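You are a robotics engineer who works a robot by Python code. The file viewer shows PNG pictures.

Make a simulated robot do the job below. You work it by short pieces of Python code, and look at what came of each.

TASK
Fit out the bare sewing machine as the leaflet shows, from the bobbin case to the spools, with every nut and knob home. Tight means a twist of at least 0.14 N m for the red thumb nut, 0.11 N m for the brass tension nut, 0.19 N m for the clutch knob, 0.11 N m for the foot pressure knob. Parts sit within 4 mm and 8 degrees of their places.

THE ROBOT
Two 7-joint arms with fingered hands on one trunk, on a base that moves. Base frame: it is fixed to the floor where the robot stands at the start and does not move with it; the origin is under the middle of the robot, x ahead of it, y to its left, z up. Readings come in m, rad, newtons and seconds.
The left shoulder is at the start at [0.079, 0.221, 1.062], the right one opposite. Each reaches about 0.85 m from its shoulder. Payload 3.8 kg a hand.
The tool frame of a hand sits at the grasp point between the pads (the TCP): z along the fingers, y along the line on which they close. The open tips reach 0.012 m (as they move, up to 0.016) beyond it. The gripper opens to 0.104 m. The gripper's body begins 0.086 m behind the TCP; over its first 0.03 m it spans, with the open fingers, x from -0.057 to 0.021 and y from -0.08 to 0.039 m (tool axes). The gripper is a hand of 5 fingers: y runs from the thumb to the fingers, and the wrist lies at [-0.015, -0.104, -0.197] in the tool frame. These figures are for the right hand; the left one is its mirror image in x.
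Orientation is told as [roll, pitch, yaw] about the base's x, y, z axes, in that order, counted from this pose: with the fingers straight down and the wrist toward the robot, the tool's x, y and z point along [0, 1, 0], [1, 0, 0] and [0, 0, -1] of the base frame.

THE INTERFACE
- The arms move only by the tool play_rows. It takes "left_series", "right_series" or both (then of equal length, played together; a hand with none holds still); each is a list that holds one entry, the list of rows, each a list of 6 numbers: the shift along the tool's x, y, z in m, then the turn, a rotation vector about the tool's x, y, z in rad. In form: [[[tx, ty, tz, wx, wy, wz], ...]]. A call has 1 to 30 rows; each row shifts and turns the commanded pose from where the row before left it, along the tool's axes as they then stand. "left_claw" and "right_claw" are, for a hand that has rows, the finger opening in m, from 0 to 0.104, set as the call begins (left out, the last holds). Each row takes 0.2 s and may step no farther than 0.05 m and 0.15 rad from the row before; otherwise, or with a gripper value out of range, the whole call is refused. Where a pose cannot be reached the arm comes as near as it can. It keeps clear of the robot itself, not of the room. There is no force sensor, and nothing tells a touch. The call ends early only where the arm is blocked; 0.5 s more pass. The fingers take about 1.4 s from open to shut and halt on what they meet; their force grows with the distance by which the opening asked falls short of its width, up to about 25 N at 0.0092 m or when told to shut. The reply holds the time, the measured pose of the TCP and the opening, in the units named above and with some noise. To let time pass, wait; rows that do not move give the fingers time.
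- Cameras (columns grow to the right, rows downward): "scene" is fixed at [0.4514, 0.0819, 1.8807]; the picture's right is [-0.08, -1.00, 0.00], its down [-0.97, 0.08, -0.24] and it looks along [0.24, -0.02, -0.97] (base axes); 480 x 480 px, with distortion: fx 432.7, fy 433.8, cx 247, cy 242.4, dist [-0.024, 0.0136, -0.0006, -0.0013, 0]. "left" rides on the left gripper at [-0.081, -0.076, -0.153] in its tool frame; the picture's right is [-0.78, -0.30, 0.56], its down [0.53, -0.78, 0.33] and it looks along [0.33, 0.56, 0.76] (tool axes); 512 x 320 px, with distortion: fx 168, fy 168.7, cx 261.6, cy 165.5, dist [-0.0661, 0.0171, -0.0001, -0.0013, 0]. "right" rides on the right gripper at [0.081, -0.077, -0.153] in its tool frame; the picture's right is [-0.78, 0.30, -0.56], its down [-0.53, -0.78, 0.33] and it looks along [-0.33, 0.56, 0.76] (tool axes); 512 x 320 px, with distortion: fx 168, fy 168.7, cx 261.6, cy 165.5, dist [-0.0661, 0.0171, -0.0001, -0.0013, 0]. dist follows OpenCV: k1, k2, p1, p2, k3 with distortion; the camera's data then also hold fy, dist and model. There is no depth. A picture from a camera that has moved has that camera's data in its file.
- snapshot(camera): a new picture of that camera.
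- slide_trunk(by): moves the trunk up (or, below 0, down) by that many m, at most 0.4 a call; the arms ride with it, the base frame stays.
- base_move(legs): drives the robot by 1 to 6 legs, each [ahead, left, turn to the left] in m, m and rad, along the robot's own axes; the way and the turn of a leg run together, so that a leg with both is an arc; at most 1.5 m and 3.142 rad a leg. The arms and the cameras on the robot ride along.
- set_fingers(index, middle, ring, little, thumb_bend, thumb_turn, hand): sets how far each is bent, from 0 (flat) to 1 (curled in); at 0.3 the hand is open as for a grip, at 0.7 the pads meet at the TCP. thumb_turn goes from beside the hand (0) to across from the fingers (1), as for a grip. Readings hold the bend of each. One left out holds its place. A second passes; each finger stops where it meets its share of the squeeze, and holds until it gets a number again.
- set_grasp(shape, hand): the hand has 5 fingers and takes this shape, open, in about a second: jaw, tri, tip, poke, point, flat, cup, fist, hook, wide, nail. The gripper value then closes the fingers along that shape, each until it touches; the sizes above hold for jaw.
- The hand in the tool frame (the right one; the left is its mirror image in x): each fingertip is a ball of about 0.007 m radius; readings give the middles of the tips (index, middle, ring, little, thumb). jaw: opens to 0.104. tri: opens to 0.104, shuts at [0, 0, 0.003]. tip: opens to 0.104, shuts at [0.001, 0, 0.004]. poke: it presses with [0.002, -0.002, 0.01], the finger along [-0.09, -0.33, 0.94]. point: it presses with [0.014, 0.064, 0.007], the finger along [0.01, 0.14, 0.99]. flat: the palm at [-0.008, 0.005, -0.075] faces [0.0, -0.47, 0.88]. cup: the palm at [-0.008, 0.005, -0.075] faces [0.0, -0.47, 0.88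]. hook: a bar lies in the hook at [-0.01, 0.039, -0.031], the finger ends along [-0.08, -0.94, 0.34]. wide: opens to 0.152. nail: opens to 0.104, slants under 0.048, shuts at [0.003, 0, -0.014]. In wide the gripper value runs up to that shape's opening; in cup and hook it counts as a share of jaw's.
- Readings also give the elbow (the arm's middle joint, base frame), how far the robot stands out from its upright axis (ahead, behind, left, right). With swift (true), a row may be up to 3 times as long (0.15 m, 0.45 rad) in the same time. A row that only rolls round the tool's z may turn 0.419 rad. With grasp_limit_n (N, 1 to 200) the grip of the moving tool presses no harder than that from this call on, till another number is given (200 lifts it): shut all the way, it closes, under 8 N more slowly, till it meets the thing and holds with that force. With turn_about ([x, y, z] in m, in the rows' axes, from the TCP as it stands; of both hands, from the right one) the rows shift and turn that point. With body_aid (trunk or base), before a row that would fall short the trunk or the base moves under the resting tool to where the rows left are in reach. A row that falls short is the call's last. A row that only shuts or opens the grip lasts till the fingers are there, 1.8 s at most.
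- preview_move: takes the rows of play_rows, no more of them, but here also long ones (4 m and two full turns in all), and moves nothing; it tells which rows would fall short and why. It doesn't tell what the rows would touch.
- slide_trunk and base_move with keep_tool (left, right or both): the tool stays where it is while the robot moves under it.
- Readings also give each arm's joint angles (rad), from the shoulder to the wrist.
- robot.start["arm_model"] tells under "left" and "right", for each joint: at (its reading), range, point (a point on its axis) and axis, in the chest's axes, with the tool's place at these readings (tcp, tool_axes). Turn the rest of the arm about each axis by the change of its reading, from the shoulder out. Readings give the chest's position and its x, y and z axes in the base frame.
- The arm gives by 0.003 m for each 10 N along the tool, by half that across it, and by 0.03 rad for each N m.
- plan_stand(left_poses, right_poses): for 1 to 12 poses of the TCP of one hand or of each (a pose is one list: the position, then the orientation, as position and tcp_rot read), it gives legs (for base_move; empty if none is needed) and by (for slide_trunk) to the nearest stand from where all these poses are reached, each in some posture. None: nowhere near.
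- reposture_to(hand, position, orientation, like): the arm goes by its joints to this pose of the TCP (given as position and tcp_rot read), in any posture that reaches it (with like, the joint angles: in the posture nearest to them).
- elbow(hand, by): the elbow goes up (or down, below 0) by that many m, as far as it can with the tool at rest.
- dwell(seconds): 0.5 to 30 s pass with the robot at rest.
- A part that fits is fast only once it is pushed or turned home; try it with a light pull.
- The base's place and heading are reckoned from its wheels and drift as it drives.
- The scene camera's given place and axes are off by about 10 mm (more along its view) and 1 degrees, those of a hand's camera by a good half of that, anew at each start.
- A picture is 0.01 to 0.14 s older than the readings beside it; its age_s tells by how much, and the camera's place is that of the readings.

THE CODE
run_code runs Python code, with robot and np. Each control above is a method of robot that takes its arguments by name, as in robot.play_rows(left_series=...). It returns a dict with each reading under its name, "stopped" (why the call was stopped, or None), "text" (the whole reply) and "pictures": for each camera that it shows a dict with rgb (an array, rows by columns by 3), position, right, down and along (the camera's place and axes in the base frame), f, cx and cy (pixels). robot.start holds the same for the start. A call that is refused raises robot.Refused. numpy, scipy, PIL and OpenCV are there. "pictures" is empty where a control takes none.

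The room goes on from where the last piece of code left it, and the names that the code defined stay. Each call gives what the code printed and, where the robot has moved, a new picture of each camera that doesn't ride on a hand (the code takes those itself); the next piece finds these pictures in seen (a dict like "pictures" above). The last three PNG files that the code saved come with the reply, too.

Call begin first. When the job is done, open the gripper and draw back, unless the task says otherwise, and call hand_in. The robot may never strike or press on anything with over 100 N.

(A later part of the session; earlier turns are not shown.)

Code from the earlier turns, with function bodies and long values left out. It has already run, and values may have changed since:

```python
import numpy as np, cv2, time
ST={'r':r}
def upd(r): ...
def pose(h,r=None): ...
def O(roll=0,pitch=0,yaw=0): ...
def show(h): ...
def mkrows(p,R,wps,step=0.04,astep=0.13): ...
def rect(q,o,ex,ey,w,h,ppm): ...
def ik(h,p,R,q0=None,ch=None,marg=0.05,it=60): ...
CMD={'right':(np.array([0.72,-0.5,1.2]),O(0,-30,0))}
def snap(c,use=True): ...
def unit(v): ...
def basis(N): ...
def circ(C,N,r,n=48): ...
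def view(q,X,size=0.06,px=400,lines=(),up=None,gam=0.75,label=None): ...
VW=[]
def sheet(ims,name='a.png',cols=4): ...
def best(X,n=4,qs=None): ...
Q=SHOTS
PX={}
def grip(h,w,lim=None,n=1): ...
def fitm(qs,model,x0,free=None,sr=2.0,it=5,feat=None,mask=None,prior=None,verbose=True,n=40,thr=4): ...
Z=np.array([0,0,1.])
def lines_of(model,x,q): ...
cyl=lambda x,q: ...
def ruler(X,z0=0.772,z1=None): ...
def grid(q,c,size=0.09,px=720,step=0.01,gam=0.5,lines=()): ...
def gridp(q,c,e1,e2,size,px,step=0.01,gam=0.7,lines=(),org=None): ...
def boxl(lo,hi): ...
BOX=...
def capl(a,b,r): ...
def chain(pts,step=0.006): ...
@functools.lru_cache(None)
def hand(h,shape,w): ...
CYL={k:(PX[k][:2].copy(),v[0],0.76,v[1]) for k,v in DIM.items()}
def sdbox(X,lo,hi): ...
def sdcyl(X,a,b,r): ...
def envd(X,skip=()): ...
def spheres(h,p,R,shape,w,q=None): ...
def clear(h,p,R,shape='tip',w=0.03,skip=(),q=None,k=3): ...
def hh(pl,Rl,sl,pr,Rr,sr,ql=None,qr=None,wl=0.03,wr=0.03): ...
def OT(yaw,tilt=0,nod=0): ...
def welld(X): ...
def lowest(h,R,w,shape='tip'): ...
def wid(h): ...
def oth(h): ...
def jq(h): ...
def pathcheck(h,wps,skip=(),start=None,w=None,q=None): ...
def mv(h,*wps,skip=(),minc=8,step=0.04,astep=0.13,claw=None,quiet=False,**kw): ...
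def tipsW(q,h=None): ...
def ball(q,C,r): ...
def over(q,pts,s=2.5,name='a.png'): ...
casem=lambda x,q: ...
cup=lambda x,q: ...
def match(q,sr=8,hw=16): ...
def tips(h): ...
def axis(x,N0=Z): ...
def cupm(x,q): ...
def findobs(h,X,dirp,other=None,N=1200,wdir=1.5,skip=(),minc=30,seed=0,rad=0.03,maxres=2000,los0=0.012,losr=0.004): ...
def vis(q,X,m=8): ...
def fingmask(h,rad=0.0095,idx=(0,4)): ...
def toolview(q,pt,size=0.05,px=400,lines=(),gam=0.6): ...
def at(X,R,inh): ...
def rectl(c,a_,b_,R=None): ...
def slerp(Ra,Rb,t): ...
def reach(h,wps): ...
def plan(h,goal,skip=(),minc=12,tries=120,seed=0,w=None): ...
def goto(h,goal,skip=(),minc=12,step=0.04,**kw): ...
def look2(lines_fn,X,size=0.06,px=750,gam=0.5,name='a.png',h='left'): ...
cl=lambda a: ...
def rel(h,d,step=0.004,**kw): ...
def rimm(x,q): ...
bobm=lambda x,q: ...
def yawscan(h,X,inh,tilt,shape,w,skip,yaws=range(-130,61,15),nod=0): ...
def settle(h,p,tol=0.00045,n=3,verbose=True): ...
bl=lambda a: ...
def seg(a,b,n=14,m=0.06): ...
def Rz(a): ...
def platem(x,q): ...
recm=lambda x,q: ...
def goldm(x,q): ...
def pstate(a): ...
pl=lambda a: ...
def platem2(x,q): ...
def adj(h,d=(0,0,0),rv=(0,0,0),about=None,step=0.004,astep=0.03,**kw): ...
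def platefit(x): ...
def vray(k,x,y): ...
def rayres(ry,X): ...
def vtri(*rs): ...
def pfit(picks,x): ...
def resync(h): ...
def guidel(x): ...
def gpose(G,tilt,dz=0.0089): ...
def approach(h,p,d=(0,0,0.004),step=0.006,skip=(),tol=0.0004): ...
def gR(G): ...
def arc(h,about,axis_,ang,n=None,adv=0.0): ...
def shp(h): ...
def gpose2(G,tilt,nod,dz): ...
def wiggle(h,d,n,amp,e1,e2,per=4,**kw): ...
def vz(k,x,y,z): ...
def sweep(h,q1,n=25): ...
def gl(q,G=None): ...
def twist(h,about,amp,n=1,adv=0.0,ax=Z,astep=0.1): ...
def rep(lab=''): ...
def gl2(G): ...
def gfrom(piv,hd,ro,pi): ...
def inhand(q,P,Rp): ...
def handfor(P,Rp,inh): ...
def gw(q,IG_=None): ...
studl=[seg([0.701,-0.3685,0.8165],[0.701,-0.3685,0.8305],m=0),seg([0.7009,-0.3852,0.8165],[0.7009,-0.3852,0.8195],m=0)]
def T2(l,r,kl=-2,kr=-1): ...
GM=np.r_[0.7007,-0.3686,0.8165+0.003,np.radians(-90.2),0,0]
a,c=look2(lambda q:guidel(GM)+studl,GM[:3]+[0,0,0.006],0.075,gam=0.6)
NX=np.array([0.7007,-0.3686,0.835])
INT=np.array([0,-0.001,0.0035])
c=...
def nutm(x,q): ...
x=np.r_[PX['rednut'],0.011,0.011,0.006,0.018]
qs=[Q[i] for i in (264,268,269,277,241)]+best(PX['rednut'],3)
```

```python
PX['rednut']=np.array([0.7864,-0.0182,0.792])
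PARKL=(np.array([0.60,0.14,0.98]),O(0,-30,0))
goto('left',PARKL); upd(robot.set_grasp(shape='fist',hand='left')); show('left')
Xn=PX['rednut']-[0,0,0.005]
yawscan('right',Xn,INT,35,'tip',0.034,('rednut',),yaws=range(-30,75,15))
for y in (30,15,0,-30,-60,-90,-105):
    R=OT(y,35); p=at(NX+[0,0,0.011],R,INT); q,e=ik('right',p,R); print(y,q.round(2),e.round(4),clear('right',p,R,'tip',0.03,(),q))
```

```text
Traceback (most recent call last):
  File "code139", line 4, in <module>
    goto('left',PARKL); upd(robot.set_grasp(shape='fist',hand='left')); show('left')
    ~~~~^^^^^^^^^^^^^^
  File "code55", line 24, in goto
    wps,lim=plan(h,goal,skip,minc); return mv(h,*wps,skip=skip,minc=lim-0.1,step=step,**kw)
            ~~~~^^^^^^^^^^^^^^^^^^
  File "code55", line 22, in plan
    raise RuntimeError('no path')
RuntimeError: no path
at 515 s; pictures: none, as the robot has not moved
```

```python
show('left'); 
for P in (PARKL,(np.array([0.68,0.1,0.95]),O(0,-30,-20)),(np.array([0.66,0.05,0.93]),OT(-60,25))):
    print(ik('left',*P),pathcheck('left',[P]),reach('left',[P]))
    rows=mkrows(*CMD['left'],[P],0.05,0.15); print(robot.preview_move(left_series=[rows])['text'][:300])
```

```text
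left p [ 0.6455 -0.3327  0.8538] rpy [ 42.2 -12.1 -89.1] w 0.0093 q [ 1.03  0.33 -1.07  1.98  0.47 -0.96 -0.37] t 514.8
(array([-0.0245,  0.91  ,  0.7111,  2.4633,  0.9276, -1.209 ,  0.3923]), np.float64(0.01935899634529662)) ((32.1, 'bed', 'thumb'), (77.9, 'index', 'cam'), 0.029) False
left hand would fall short: row 5, 6, 7, 8 (row 5: joint 4 at its end (1 is at the shoulder); short by 0.017 m and 0.052 rad; the last pose is in reach with the trunk moved by 0.05 m; with body_aid the robot looks for a place from which the rows are in reach)
left fingertips at the last pose, as now
(array([-0.1109,  1.2985,  0.492 ,  2.2058,  1.1993, -0.6675,  0.2478]), np.float64(9.233273783709445e-06)) ((30.6, 'bed', 'thumb'), (79.6, 'index', 'cam'), 0.0) True
every row is in reach
left fingertips at the last pose, as now bent (base frame): [[0.62, 0.321, 0.951], [0.582, 0.331, 0.987], [0.575, 0.347, 0.994], [0.57, 0.358, 0.998], [0.6, 0.322, 0.94]]
(array([ 0.938 ,  1.2147, -0.4287,  2.1464,  1.3335, -1.2173, -0.4447]), np.float64(2.9984423642985258e-05)) ((30.7, 'bed', 'thumb'), (78.1, 'index', 'cam'), 0.0) True
every row is in reach
left fingertips at the last pose, as now bent (base frame): [[0.615, 0.262, 0.925], [0.596, 0.262, 0.975], [0.6, 0.272, 0.99], [0.604, 0.279, 1.0], [0.598, 0.277, 0.926]]
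at 515 s; pictures: scene
```

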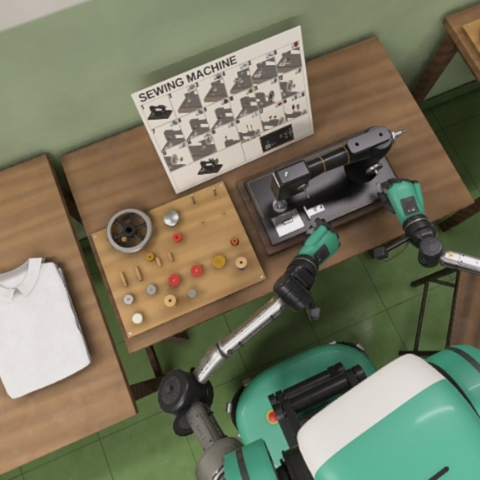

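```python
PARKL=(np.array([0.72,0.13,0.95]),O(0,-25,-25))
goto('left',PARKL); upd(robot.set_grasp(shape='fist',hand='left')); show('left')
Xn=PX['rednut']-[0,0,0.005]
yawscan('right',Xn,INT,35,'tip',0.034,('rednut',),yaws=range(-30,75,15))
for y in (30,15,0,-30,-60,-90,-105):
    R=OT(y,35); p=at(NX+[0,0,0.011],R,INT); q,e=ik('right',p,R); print(y,q.round(2),e.round(4),clear('right',p,R,'tip',0.03,(),q))
```

```text
mv left (30.0, 'bed', 'thumb') (80.2, 'index', 'cam')
left p [0.7216 0.1303 0.9473] rpy [ -0.1 -25.4 -24.8] w 0.0 q [ 0.52  1.36 -0.09  1.92  1.52 -0.72 -0.09] t 519.3
-30 [(3.9, 'clutch', 'index'), (17.2, 'peg2', 'little')] ik 0.0000 [ 1.05 -0.25 -0.85  1.13 -0.15 -1.22  1.68]
-15 [(-2.7, 'clutch', 'index'), (8.7, 'peg2', 'little')] ik 0.0000 [ 1.02 -0.2  -0.77  1.17  0.05 -1.08  1.34]
0 [(-4.3, 'clutch', 'index'), (10.1, 'peg2', 'little')] ik 0.0000 [ 1.09 -0.13 -0.77  1.12  0.39 -0.97  1.01]
15 [(-3.4, 'clutch', 'index'), (12.0, 'peg2', 'little')] ik 0.0000 [ 1.2  -0.1  -0.8   0.95  0.79 -0.9   0.6 ]
30 [(2.2, 'clutch', 'index'), (2.8, 'pin1', 'palm')] ik 0.0000 [ 1.37 -0.18 -0.82  0.59  1.21 -0.91  0.08]
45 [(3.5, 'clutch', 'little'), (6.1, 'pin1', 'palm')] ik 0.0214 [ 1.61 -0.25 -1.57  0.24  2.3  -0.94 -0.41]
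60 [(0.2, 'head', 'arm'), (2.1, 'clutch', 'little')] ik 0.0581 [ 1.61 -0.25 -1.01  0.18  1.81 -1.17 -0.69]
30 [ 1.01  0.87 -0.62  1.58  1.68 -1.2   0.05] 0.0002 [(-0.7, 'head', 'index'), (0.5, 'arm', 'palm'), (6.9, 'pillar', 'wrist')]
15 [ 0.9   0.97 -0.58  1.78  1.5  -1.02  0.4 ] 0.0 [(5.2, 'arm', 'palm'), (10.8, 'head', 'index'), (15.6, 'fence', 'index')]
0 [ 0.8   1.02 -0.53  1.95  1.19 -0.96  0.82] 0.0 [(12.2, 'arm', 'palm'), (20.5, 'fence', 'thumb'), (21.2, 'head', 'index')]
-30 [ 0.63  0.82 -0.41  2.18  0.51 -1.3   1.47] 0.0001 [(11.9, 'fence', 'thumb'), (20.5, 'gbody', 'thumb'), (22.1, 'bed', 'index')]
-60 [ 0.66  0.48 -0.51  2.18 -0.06 -1.76  1.77] 0.0 [(7.7, 'fence', 'thumb'), (18.7, 'gbody', 'thumb'), (22.1, 'bed', 'index')]
-90 [ 0.61 -0.09 -0.41  1.95 -0.83 -1.93  1.74] 0.0 [(7.0, 'fence', 'thumb'), (18.6, 'gbody', 'index'), (22.1, 'bed', 'index')]
-105 [ 0.64 -0.31 -0.32  1.78 -1.12 -1.94  1.84] 0.0 [(7.1, 'fence', 'thumb'), (18.6, 'gbody', 'index'), (22.1, 'bed', 'index')]
at 519 s; pictures: scene
```

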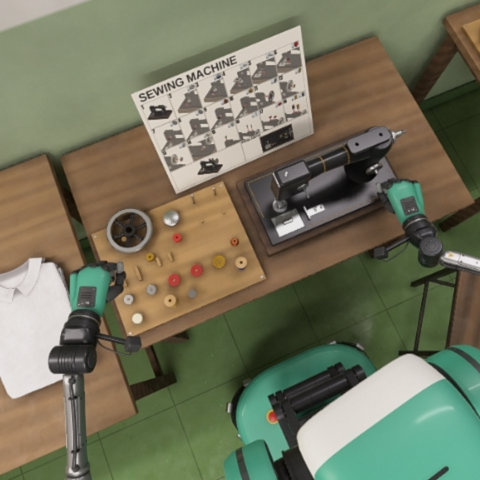

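```python
yawscan('right',Xn+[0,0,0.001],INT,35,'tip',0.031,('rednut',),yaws=range(-60,-25,8))
for y in (-36,-44):
    R=OT(y,35); p=at(Xn,R,INT); print(y,reach('right',[(CMD['right'][0]+[-0.03,0,0.05],CMD['right'][1]),(np.array([0.62,-0.3,0.92]),R),(p+[0,0,0.05],R),(p,R)]))
```

```text
-60 [(18.1, 'clutch', 'index'), (27.8, 'felt1', 'little')] ik 0.0548 [ 1.59 -0.25 -1.63  0.88  0.53 -1.53  2.6 ]
-52 [(14.9, 'clutch', 'index'), (33.8, 'peg2', 'index')] ik 0.0185 [ 1.6  -0.25 -1.68  0.93  0.57 -1.39  2.5 ]
-44 [(11.6, 'clutch', 'index'), (29.9, 'peg2', 'ring')] ik 0.0000 [ 1.28 -0.25 -1.18  0.99  0.04 -1.38  2.12]
-36 [(7.7, 'clutch', 'index'), (23.7, 'peg2', 'little')] ik 0.0000 [ 1.12 -0.25 -0.96  1.08 -0.13 -1.29  1.85]
-28 [(3.9, 'clutch', 'index'), (16.2, 'peg2', 'little')] ik 0.0000 [ 1.03 -0.25 -0.82  1.14 -0.14 -1.2   1.62]
-36 False
-44 False
at 519 s; pictures: scene
```

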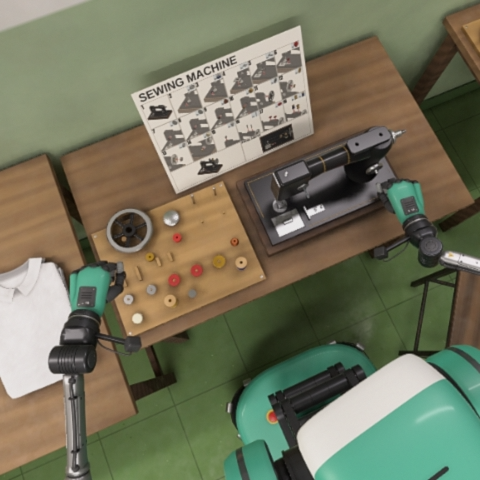

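```python
qs_=[]; q=np.array([1.03,0.33,-1.07,1.98,0.47,-0.96,-0.37]); oth_=[]
for y in (-135,-110,-90,-70,-50,-35):
    R=OT(y,40); p=at(NX+[0,0,0.011],R,INT); q,e=ik('left',p,R,q); print(y,q.round(2),e.round(4),clear('left',p,R,'tip',0.03,(),q)); oth_.append((p,R,'tip',0.03,q))
OB=[findobs('right',NX,dd,other=oth_,skip=('bed','fence','gbody'),minc=12,wdir=0.6,N=900,los0=0.035,losr=0.0) for dd in ([-0.5,-0.8,0.2],[-0.9,-0.3,0.05],[-0.2,-0.8,0.5])]
yawscan('left',Xn,INT,40,'tip',0.034,('rednut',),yaws=range(-120,-40,15))
```

```text
-135 [ 1.45  0.17 -1.19  1.26  1.73 -1.03 -1.73] 0.0 [(8.9, 'fence', 'thumb'), (15.9, 'head', 'wrist'), (15.9, 'tstud', 'palm')]
-110 [ 1.53  0.26 -1.38  1.53  1.26 -0.76 -0.91] 0.0 [(7.1, 'fence', 'thumb'), (18.6, 'gbody', 'thumb'), (20.1, 'tstud', 'little')]
-90 [ 1.54  0.2  -1.43  1.61  0.77 -0.9  -0.26] 0.0 [(6.9, 'fence', 'thumb'), (18.6, 'gbody', 'thumb'), (22.1, 'bed', 'thumb')]
-70 [ 1.52  0.06 -1.43  1.57  0.5  -1.18  0.12] 0.0 [(7.2, 'fence', 'thumb'), (18.6, 'gbody', 'thumb'), (22.1, 'bed', 'thumb')]
-50 [ 1.52 -0.12 -1.43  1.4   0.37 -1.44  0.37] 0.0 [(8.5, 'fence', 'thumb'), (19.1, 'gbody', 'thumb'), (22.1, 'bed', 'thumb')]
-35 [ 1.52 -0.28 -1.43  1.19  0.31 -1.59  0.52] 0.0002 [(10.8, 'fence', 'thumb'), (18.4, 'arm', 'palm'), (20.1, 'gbody', 'thumb')]
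obs [ 0.7259 -0.5866  0.8762] [-32. -57.  42.] D 0.245 dir [-0.66 -0.75  0.1 ] uv [74. 51.]
obs [ 0.7289 -0.5056  0.8644] [  8. -75. -16.] D 0.129 dir [-0.97 -0.24 -0.03] uv [ 96. 147.]
no obs
-120 [(23.0, 'wheel', 'thumb'), (23.1, 'clutch', 'thumb')] ik 0.0000 [ 1.09  0.62 -0.6   1.19  1.69 -1.37 -2.13]
-105 [(28.9, 'wheel', 'thumb'), (29.1, 'clutch', 'thumb')] ik 0.0000 [ 0.98  0.72 -0.61  1.43  1.59 -1.12 -1.82]
-90 [(22.5, 'yellow', 'cam'), (31.0, 'clutch', 'index')] ik 0.0000 [ 0.95  0.8  -0.69  1.6   1.38 -0.9  -1.42]
-75 [(24.5, 'clutch', 'index'), (31.1, 'peg2', 'index')] ik 0.0000 [ 0.97  0.83 -0.79  1.73  1.02 -0.81 -0.9 ]
-60 [(17.8, 'clutch', 'index'), (26.6, 'peg2', 'index')] ik 0.0000 [ 0.99  0.8  -0.86  1.79  0.64 -0.9  -0.42]
-45 [(11.5, 'clutch', 'index'), (24.8, 'peg2', 'index')] ik 0.0000 [ 1.03  0.71 -0.92  1.79  0.37 -1.09 -0.09]
at 519 s; pictures: none, as the robot has not moved
```

```python
goto('right',OB[1]); show('right')
upd(robot.set_grasp(shape='tip',hand='left')); grip('left',0.033,12)
R=OT(-80,40); p=at(Xn,R,np.array([-0.0005,-0.001,0.0035]))
goto('left',(p+[0,0,0.05],R)); mv('left',(p+[0,0,0.02],R),skip=('rednut',)); a=settle('left',p+[0,0,0.02])
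RN=np.r_[PX['rednut'],0.011,0.010,0.006,0.018]
def balls(q,h='left',idx=(0,4)): T=tipsW(q,h); return [ball(q,T[i],0.007) for i in idx]
c=snap('right')
sheet([view(a,Xn+[0,0,0.008],0.07,750,lines_of(nutm,RN,a)+balls(a),gam=0.7),view(c,NX-[0,0,0.005],0.07,750,studl+guidel(GM+[0,0,0.0005,0,0,0]),gam=0.6)],'a.png',2); print(c['nm'])
```

```text
mv right (11.7, 'dial', 'fing') (507.7, 'cam', 'cam')
right p [ 0.7299 -0.5051  0.8646] rpy [  8.2 -75.3 -16.5] w 0.096 q [ 0.28  1.   -0.56  1.96 -1.37 -0.97  2.16] t 521.0
mv left (39.1, 'rednut', 'thumb') (343.8, 'index', 'cam')
mv left (25.9, 'board', 'thumb') (339.6, 'index', 'cam')
settle err mm [-0.4   0.1  -0.24] nm 69 it 2
59
at 528 s; pictures: scene, a.png
```

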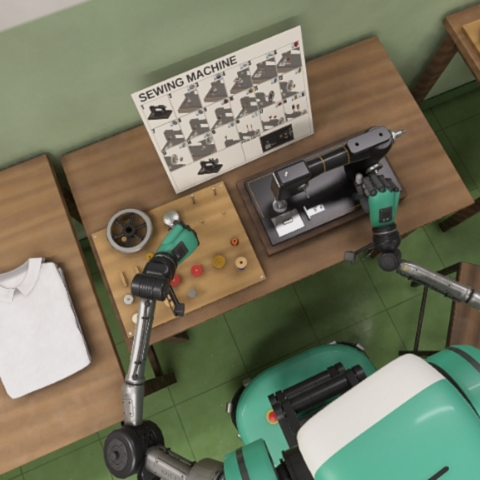

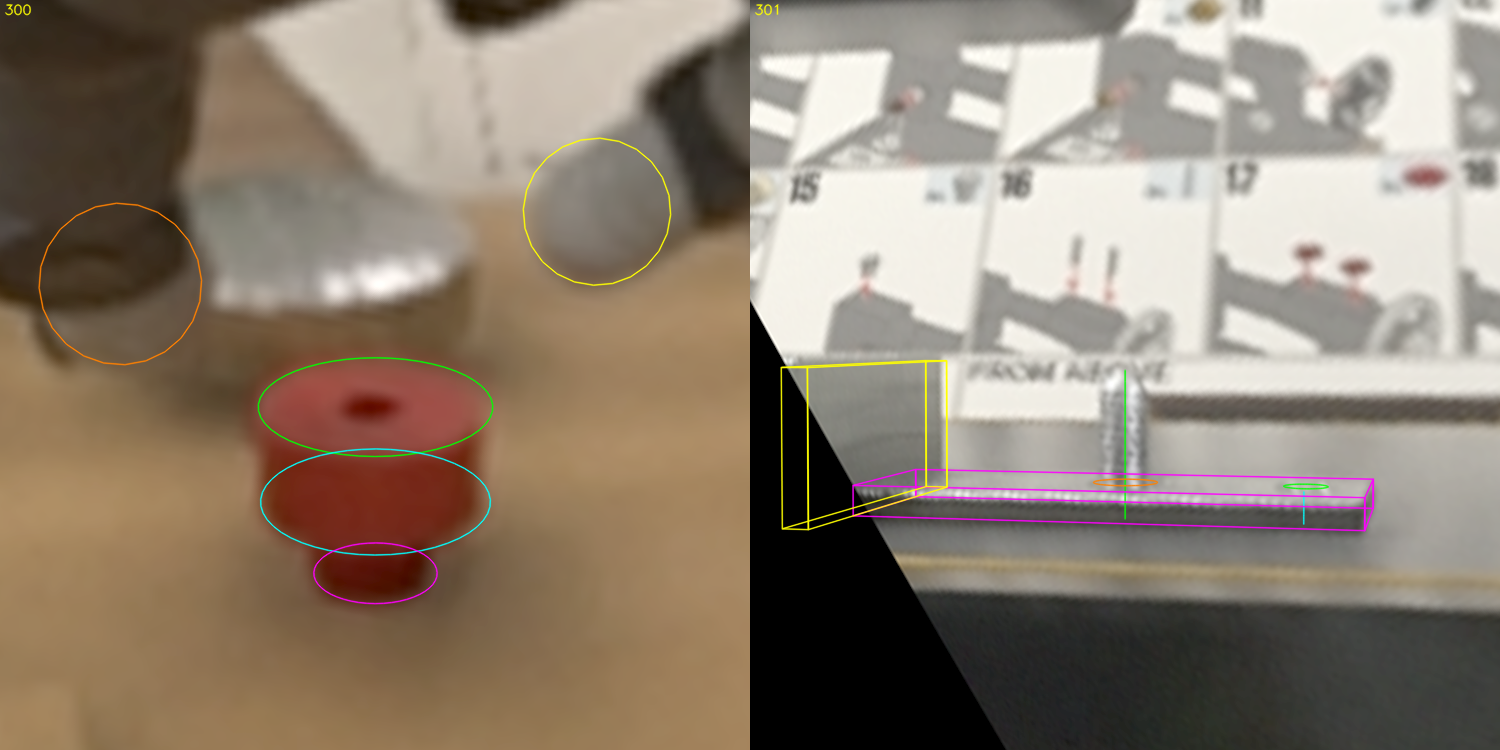

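```python
RN[1]+=0.0003; p=p+[0,0.0003,0]
a=approach('left',p)
grip('left',0.0,10); b=snap('left'); print(ST['r']['left_grip_width'],(tips('left')[[0,4]]*1e3).round(1))
rel('left',[0,0,0.012],step=0.003); c=snap('left'); print(ST['r']['left_grip_width'],(tips('left')[[0,4]]*1e3).round(1),(c['vp']-p)*1e3)
sheet([view(q,Xn+[0,0,0.004],0.06,520,lines_of(nutm,RN+np.r_[0,0,q['vp'][2]-a['vp'][2],0,0,0,0],q)+balls(q),gam=0.7) for q in (a,b,c)],'a.png',3)
```

```text
settle err mm [ 0.34 -0.07 -0.12] nm 73 it 0
0.0153 [[ -1.3  13.9   4. ]
 [  0.6 -15.4   3. ]]
0.0154 [[ -1.8  15.    4.9]
 [ -1.4 -14.6   3.6]] [ 0.0268  0.379  12.367 ]
at 532 s; pictures: scene, a.png
```

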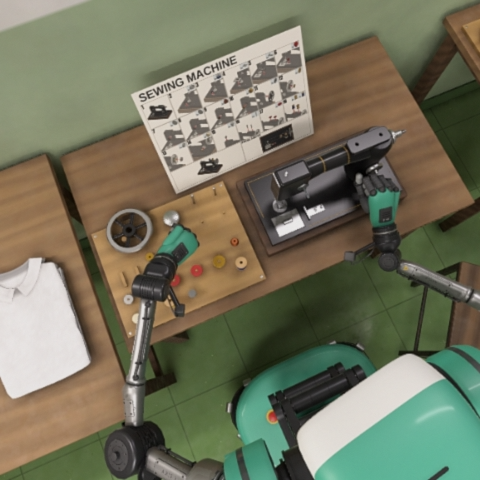

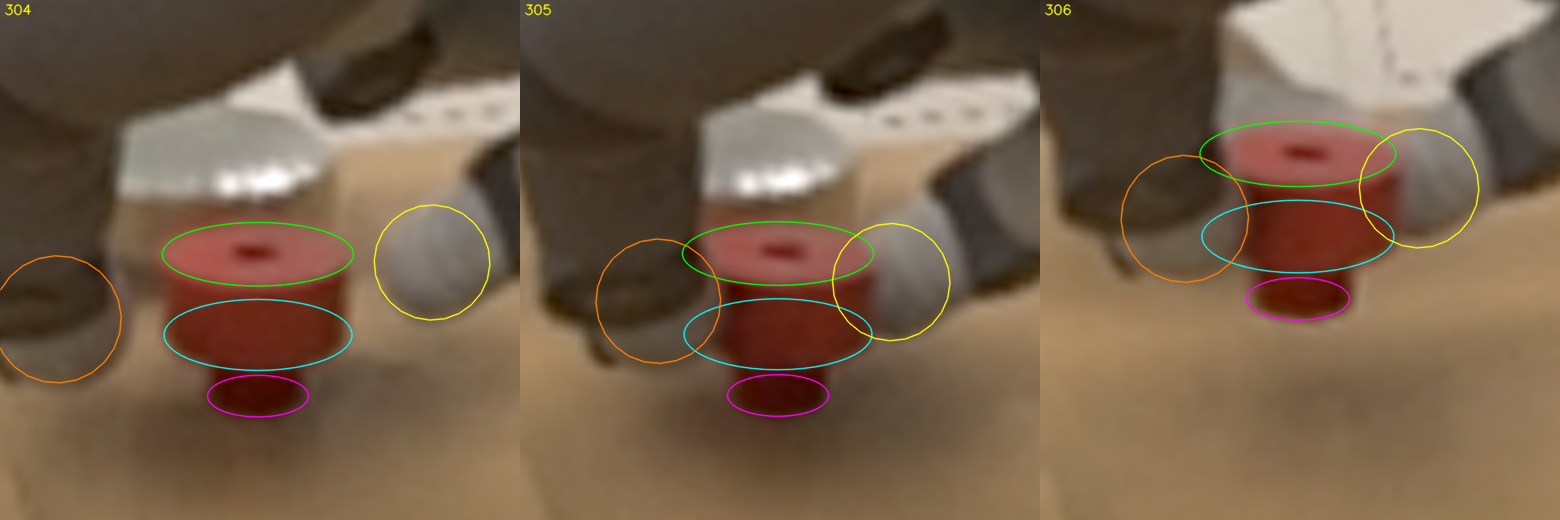

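```python
CYL.pop('rednut',None)
IN=inhand(c,RN[:3]+[0,-0.0008,c['vp'][2]-a['vp'][2]],np.eye(3))
STUD=np.array([0.7007,-0.3686,0.8305])
Rw=OT(-40,40); pw=STUD+[0,0,0.004+0.018]-Rw@IN[0]
pL,RL=CMD['left']
mv('left',(pL+[0,0,0.07],RL),(np.array([0.66,-0.2,0.875]),OT(-70,40)),(pw+[-0.04,0.01,0.005],OT(-55,40)),(pw,Rw),step=0.03,astep=0.08)
settle('left',pw)
def topw(q,I): return q['vp']+q['vR']@I[0]
a=snap('left'); c=snap('right')
red=lambda v:(v[...,0]-v[...,1])*1.0/(v.sum(-1)+60)*600
x0=np.r_[topw(a,IN),RN[3:],0,0]
x=fitm([a,c],nutm,x0,free=[0,1,2,7,8],feat=red,sr=3,mask=fingmask('left',0.0075),prior=[.003,.003,.003,1,1,1,1,.1,.1])
sheet([view(q,STUD+[0,0,0.008],0.05,750,lines_of(nutm,x,q)+studl,gam=0.6) for q in(a,c)],'a.png',2)
```

```text
mv left (13.6, 'fence', 'thumb') (33.8, 'palm', 'palm')
settle err mm [0.16 0.45 0.45] nm 0 it 1
fit [ 0.6998 -0.368   0.8522  0.011   0.01    0.006   0.018  -0.0659  0.0711] n 66 med px 0.10
at 537 s; pictures: scene, a.png
```

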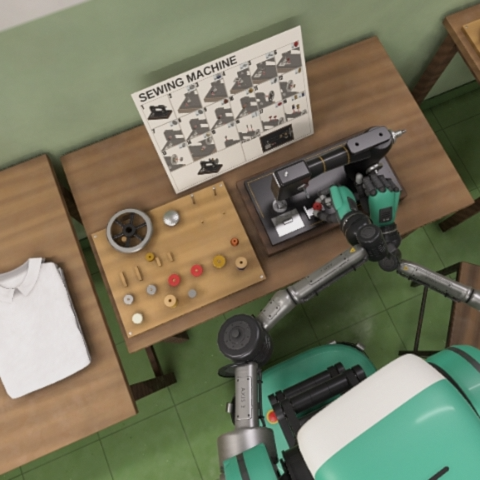

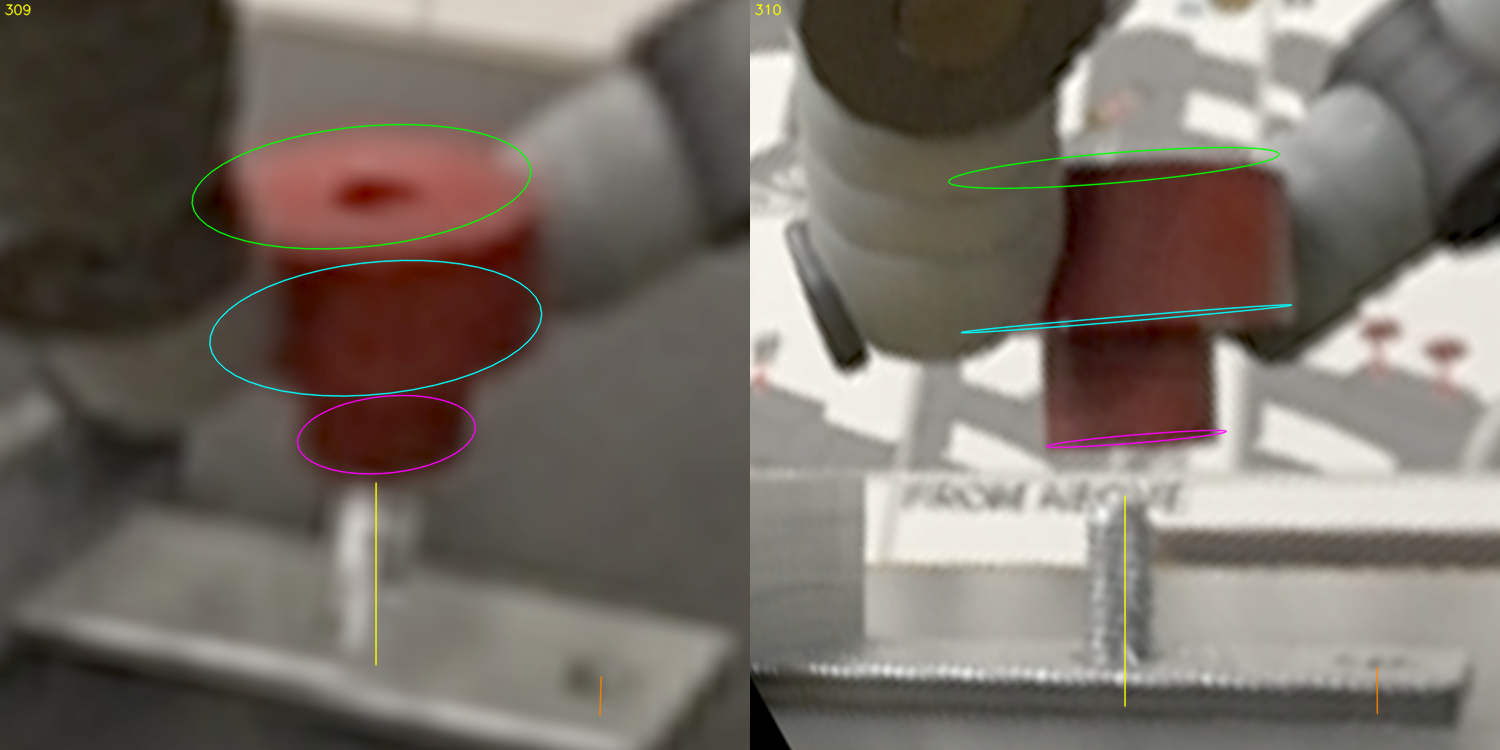

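```python
a0,c0=a,c
mv('left',*arc('left',STUD,Z,np.radians(-80)),astep=0.1,minc=5)
a=snap('left'); c=snap('right'); print(a['nm'],(a['vp']-CMD['left'][0])*1e3,(a0['vp']-a0['cmd']['left'][0])*1e3)
sheet([view(q,STUD+[0,0,0.008],0.04,750,studl[:1],gam=0.6) for q in(a,c)],'a.png',2)
sheet([view(q,STUD+[0,0,0.008],0.04,750,studl[:1],gam=0.6) for q in(a0,c0)],'b.png',2)
```

```text
mv left (10.6, 'fence', 'thumb') (34.1, 'palm', 'palm')
0 [ 0.178  -0.2583  0.4944] [ 0.4283 -0.4475 -0.4474]
at 541 s; pictures: scene, a.png, b.png
```

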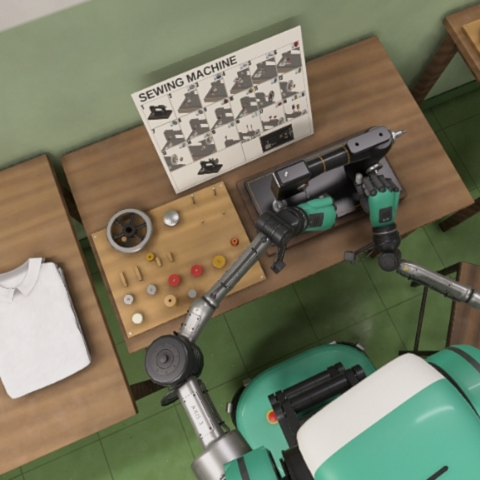

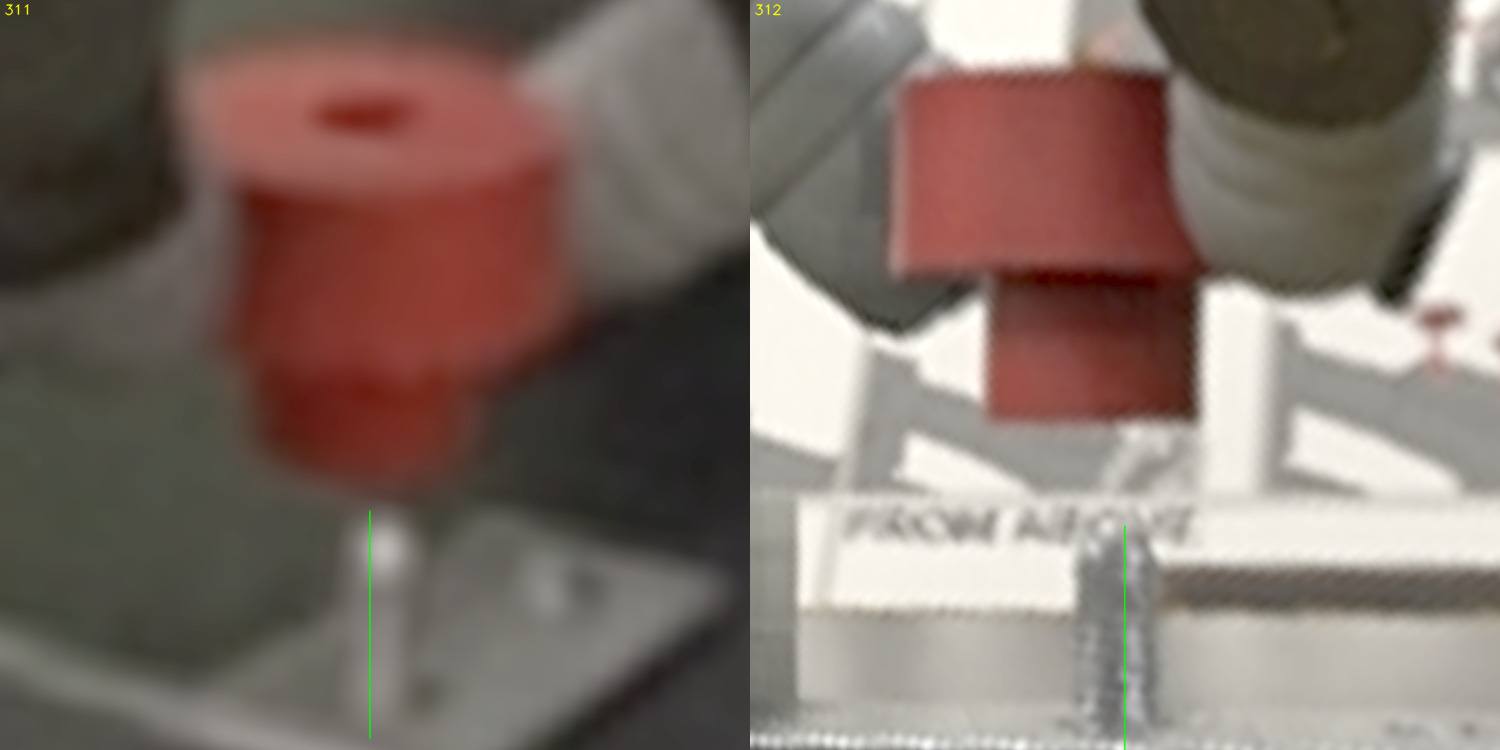

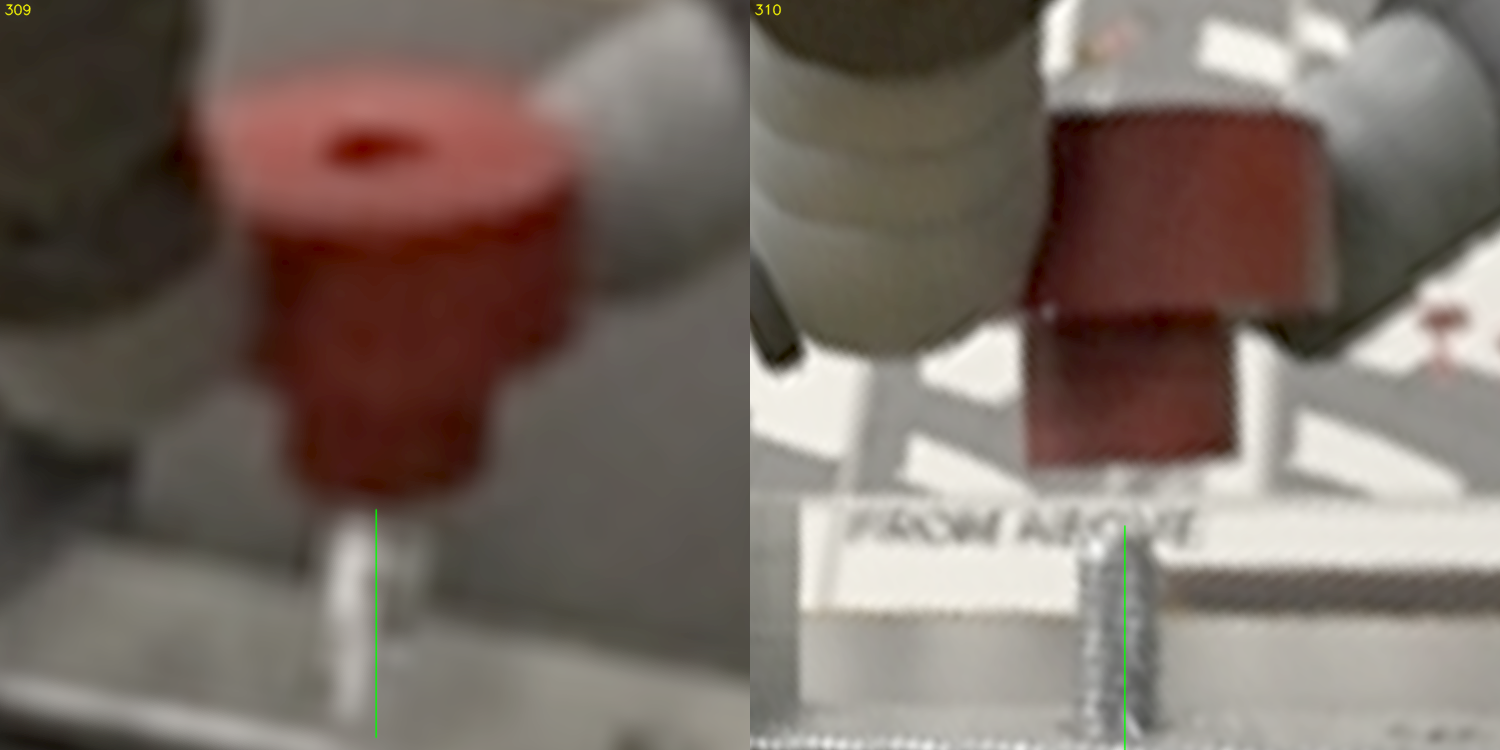

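```python
def lat2(dl,dr,kl=-2,kr=-1,ax=Z):
    "pixel offsets (along tile x) of part minus target in two tiles -> world offset perpendicular to ax"
    A=np.array([VW[kl][2],VW[kr][2],unit(ax)]); return np.linalg.solve(A,[dl/VW[kl][4],dr/VW[kr][4],0])
o=lat2(-22,-26,-4,-3); print(o*1e3)
rel('left',-o+[0,0,-0.0045],step=0.0015)
def two(X,size=0.04,lines=(),gam=0.6,name='a.png',px=750,h='left',up=None):
    a=snap(h); c=snap(oth(h)); print('nm',a['nm'],c['nm'],'vp-cmd',((a['vp']-CMD[h][0])*1e3).round(1),'w',ST['r'][h+'_grip_width'],(tips(h)[[0,4]].ravel()*1e3).round(1))
    sheet([view(q,X,size,px,lines(q) if callable(lines) else lines,gam=gam,up=up) for q in(a,c)],name,2); return a,c
a,c=two(STUD+[0,0,0.006])
```

```text
[0.3862 1.4999 0.    ]
nm 0 29 vp-cmd [ 0.5 -0.5 -0.2] w 0.016 [  0.2  13.9   3.6  -0.9 -15.7   3.4]
at 542 s; pictures: scene, a.png
```

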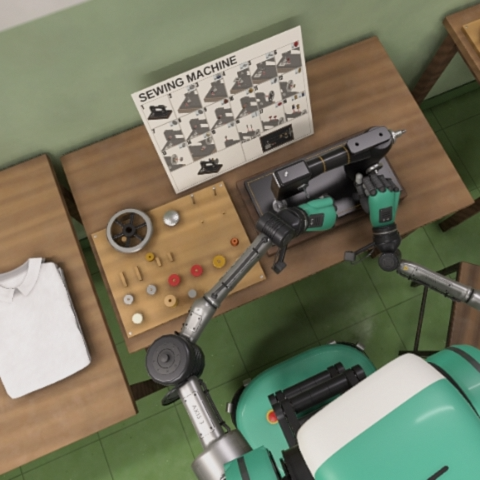

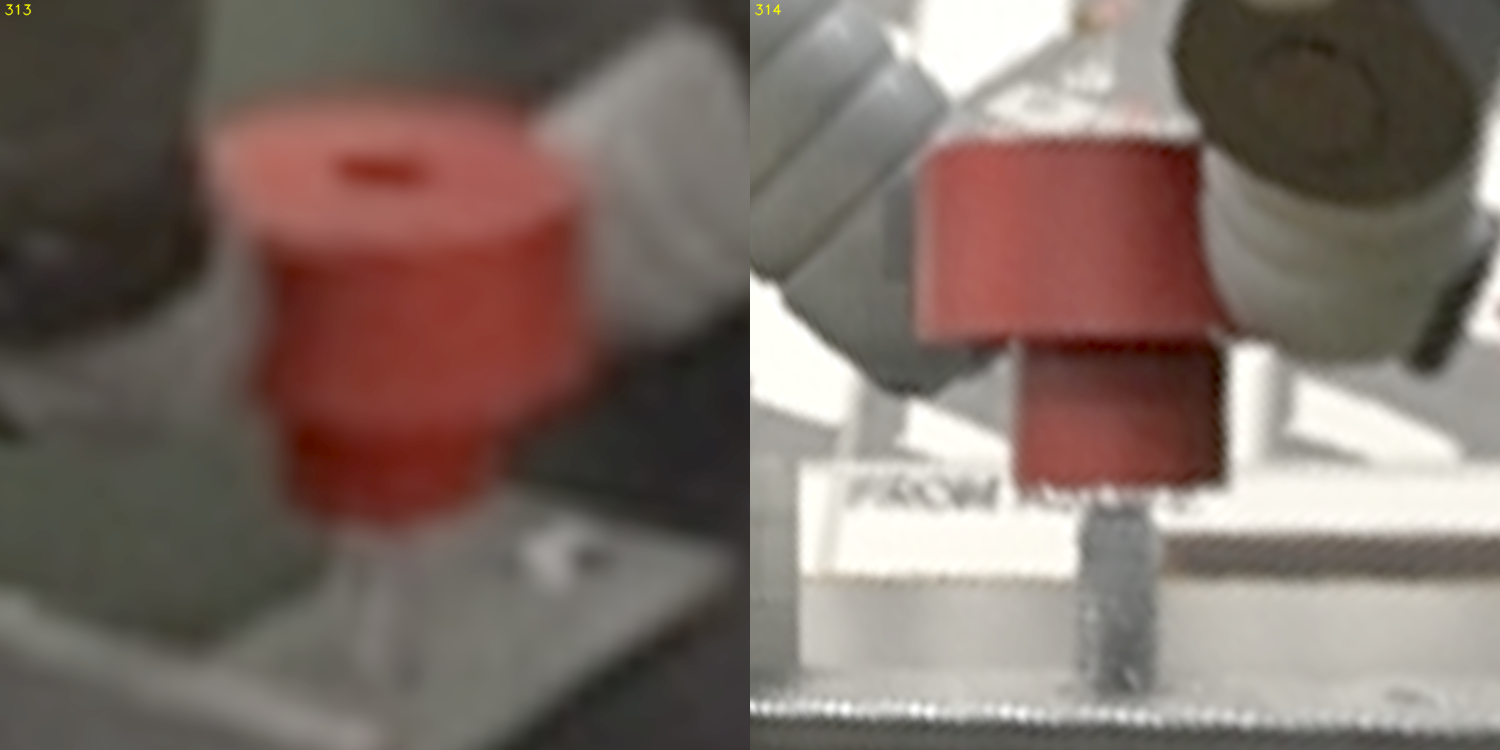

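```python
def redm(c,X=None):
    X=STUD if X is None else X
    d=X-c['position']; d[2]=0; d=unit(d); e1=np.cross(d,Z); ppm=10000; o=X-e1*0.02+Z*0.03
    im=rect(c,o,e1,-Z,0.04+1e-9,0.045+1e-9,ppm).astype(float); r=(im[...,0]-im[...,1])/(im.sum(-1)+30)
    m=r>0.09; col=m[:,170:230].mean(1)>0.5; ii=np.where(col)[0]
    top,bot=ii.min(),ii.max(); row=m[bot-35:bot-15].mean(0)>0.5; jj=np.where(row)[0]
    return np.round([(o[2]-top/ppm)*1e3,(o[2]-bot/ppm)*1e3,((jj.min()+jj.max())/2/ppm-0.02)*1e3],2)
print(redm(c))
for i in range(3):
    rel('left',[0,0,-0.0012],step=0.0012); c=snap('right'); print(redm(c),(pose('left')[0]-CMD['left'][0])*1e3)
a,c=two(STUD+[0,0,0.006])
```

```text
[849.3 830.4  -0.4]
[847.6 828.9  -0.3] [ 2.1622  1.0787 -0.2162]
[846.2  827.4   -0.15] [ 1.1135  0.8135 -0.5162]
[845.6  826.7   -0.45] [-0.0569  0.8036  1.5838]
nm 0 28 vp-cmd [-0.1  0.5  0.2] w 0.0159 [  0.2  13.9   3.6   0.2 -16.1   3.4]
at 544 s; pictures: scene, a.png
```

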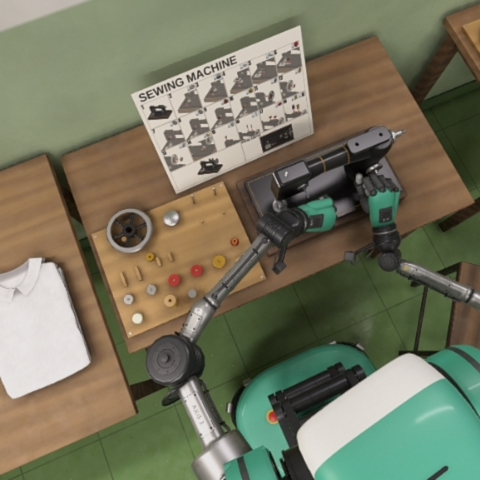

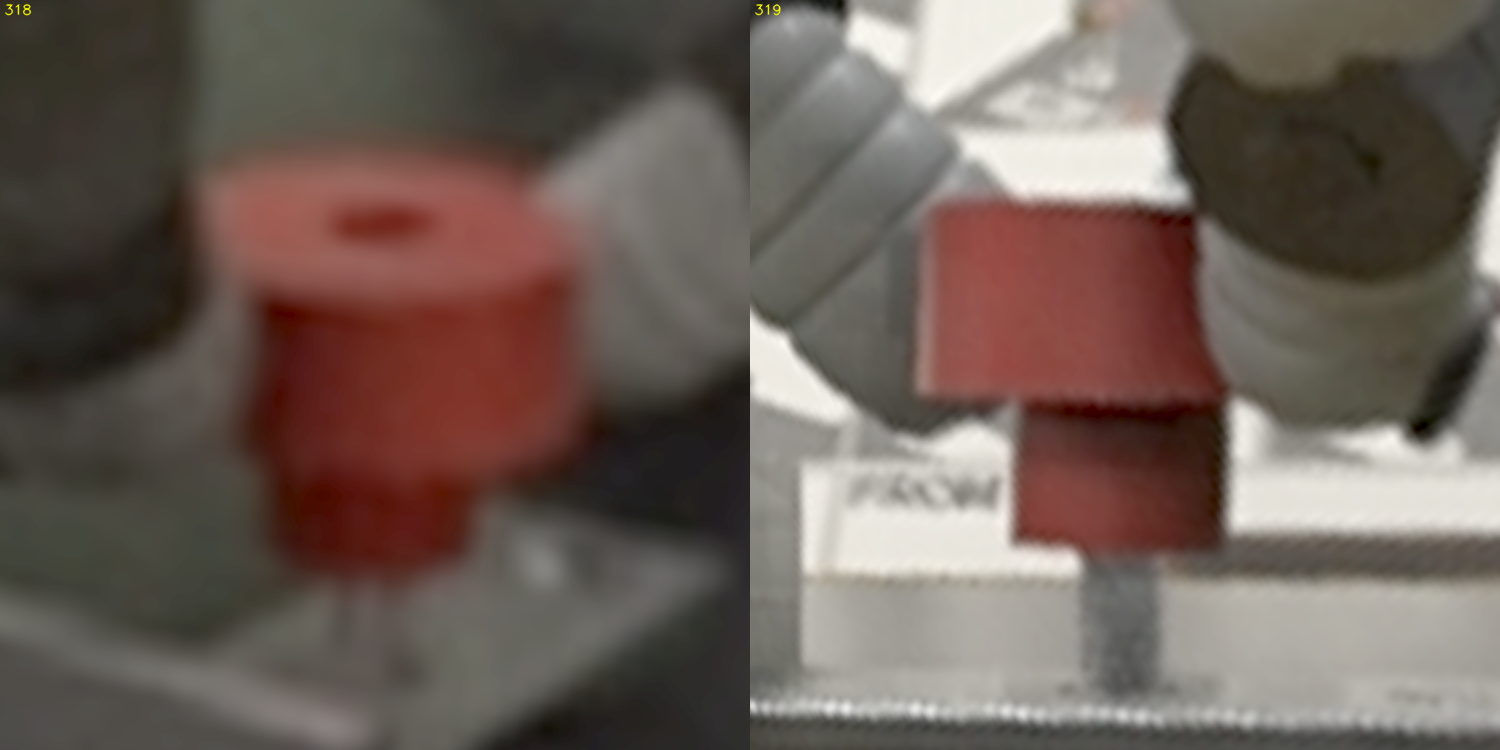

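```python
prev=826.7
for i in range(4):
    rel('left',[0,0,-0.001],step=0.001); c=snap('right'); m=redm(c); print(m,(pose('left')[0]-CMD['left'][0])*1e3)
    if prev-m[1]<0.3: break
    prev=m[1]
a,c=two(STUD+[0,0,0.003])
```

```text
[844.5  825.8   -0.35] [1.7026 1.8779 0.8838]
[842.6  823.7   -0.35] [ 1.9501 -0.1193 -0.0162]
[842.  823.2  -0.6] [1.1253 1.4458 0.1838]
[841.   822.3   -0.55] [1.196  0.1478 1.5838]
nm 0 26 vp-cmd [ 0.8  0.1 -0.1] w 0.0158 [  0.2  13.9   3.6  -0.1 -16.4   3.3]
at 546 s; pictures: scene, a.png
```

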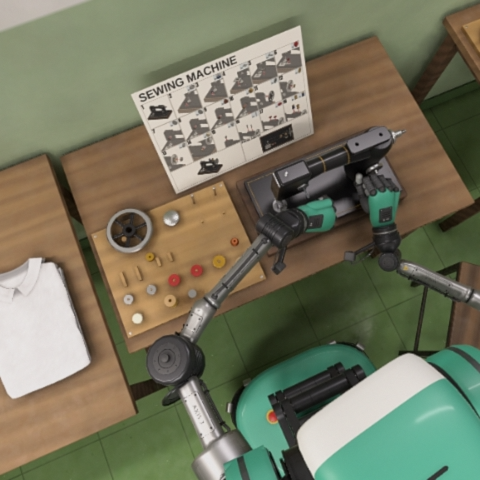

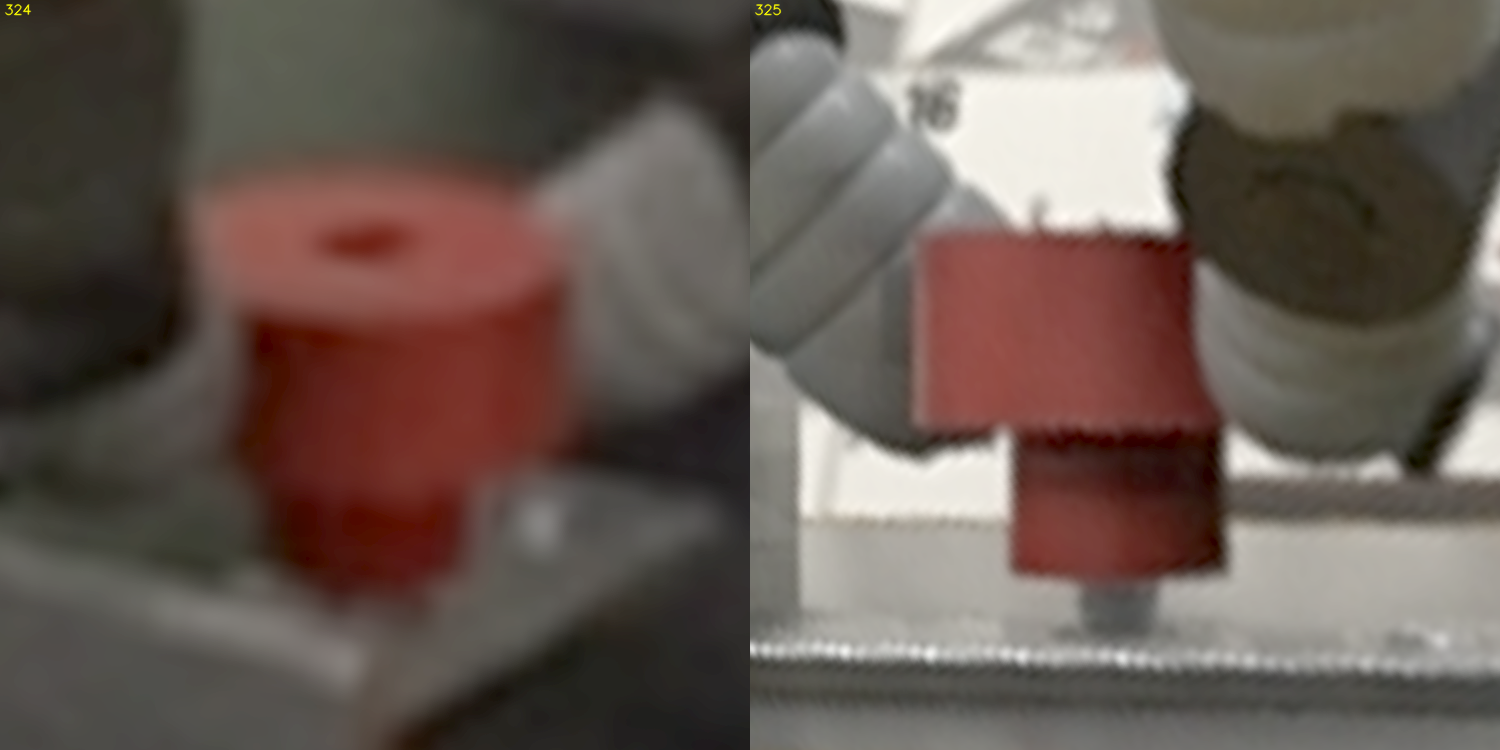

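```python
prev=822.3
for i in range(4):
    rel('left',[0,0,-0.0008],step=0.001); c=snap('right'); m=redm(c); print(m,(pose('left')[0]-CMD['left'][0])*1e3)
    if prev-m[1]<0.2 and i>0: break
    prev=m[1]
a,c=two(STUD+[0,0,0.0],0.06)
```

```text
[841.   822.3   -0.45] [1.196  0.1478 2.3838]
[840.9  822.2   -0.45] [1.196  0.1478 2.7838]
nm 0 26 vp-cmd [ 0.9 -0.1  1.6] w 0.0158 [  0.2  13.9   3.6  -0.1 -16.4   3.3]
at 547 s; pictures: scene, a.png
```

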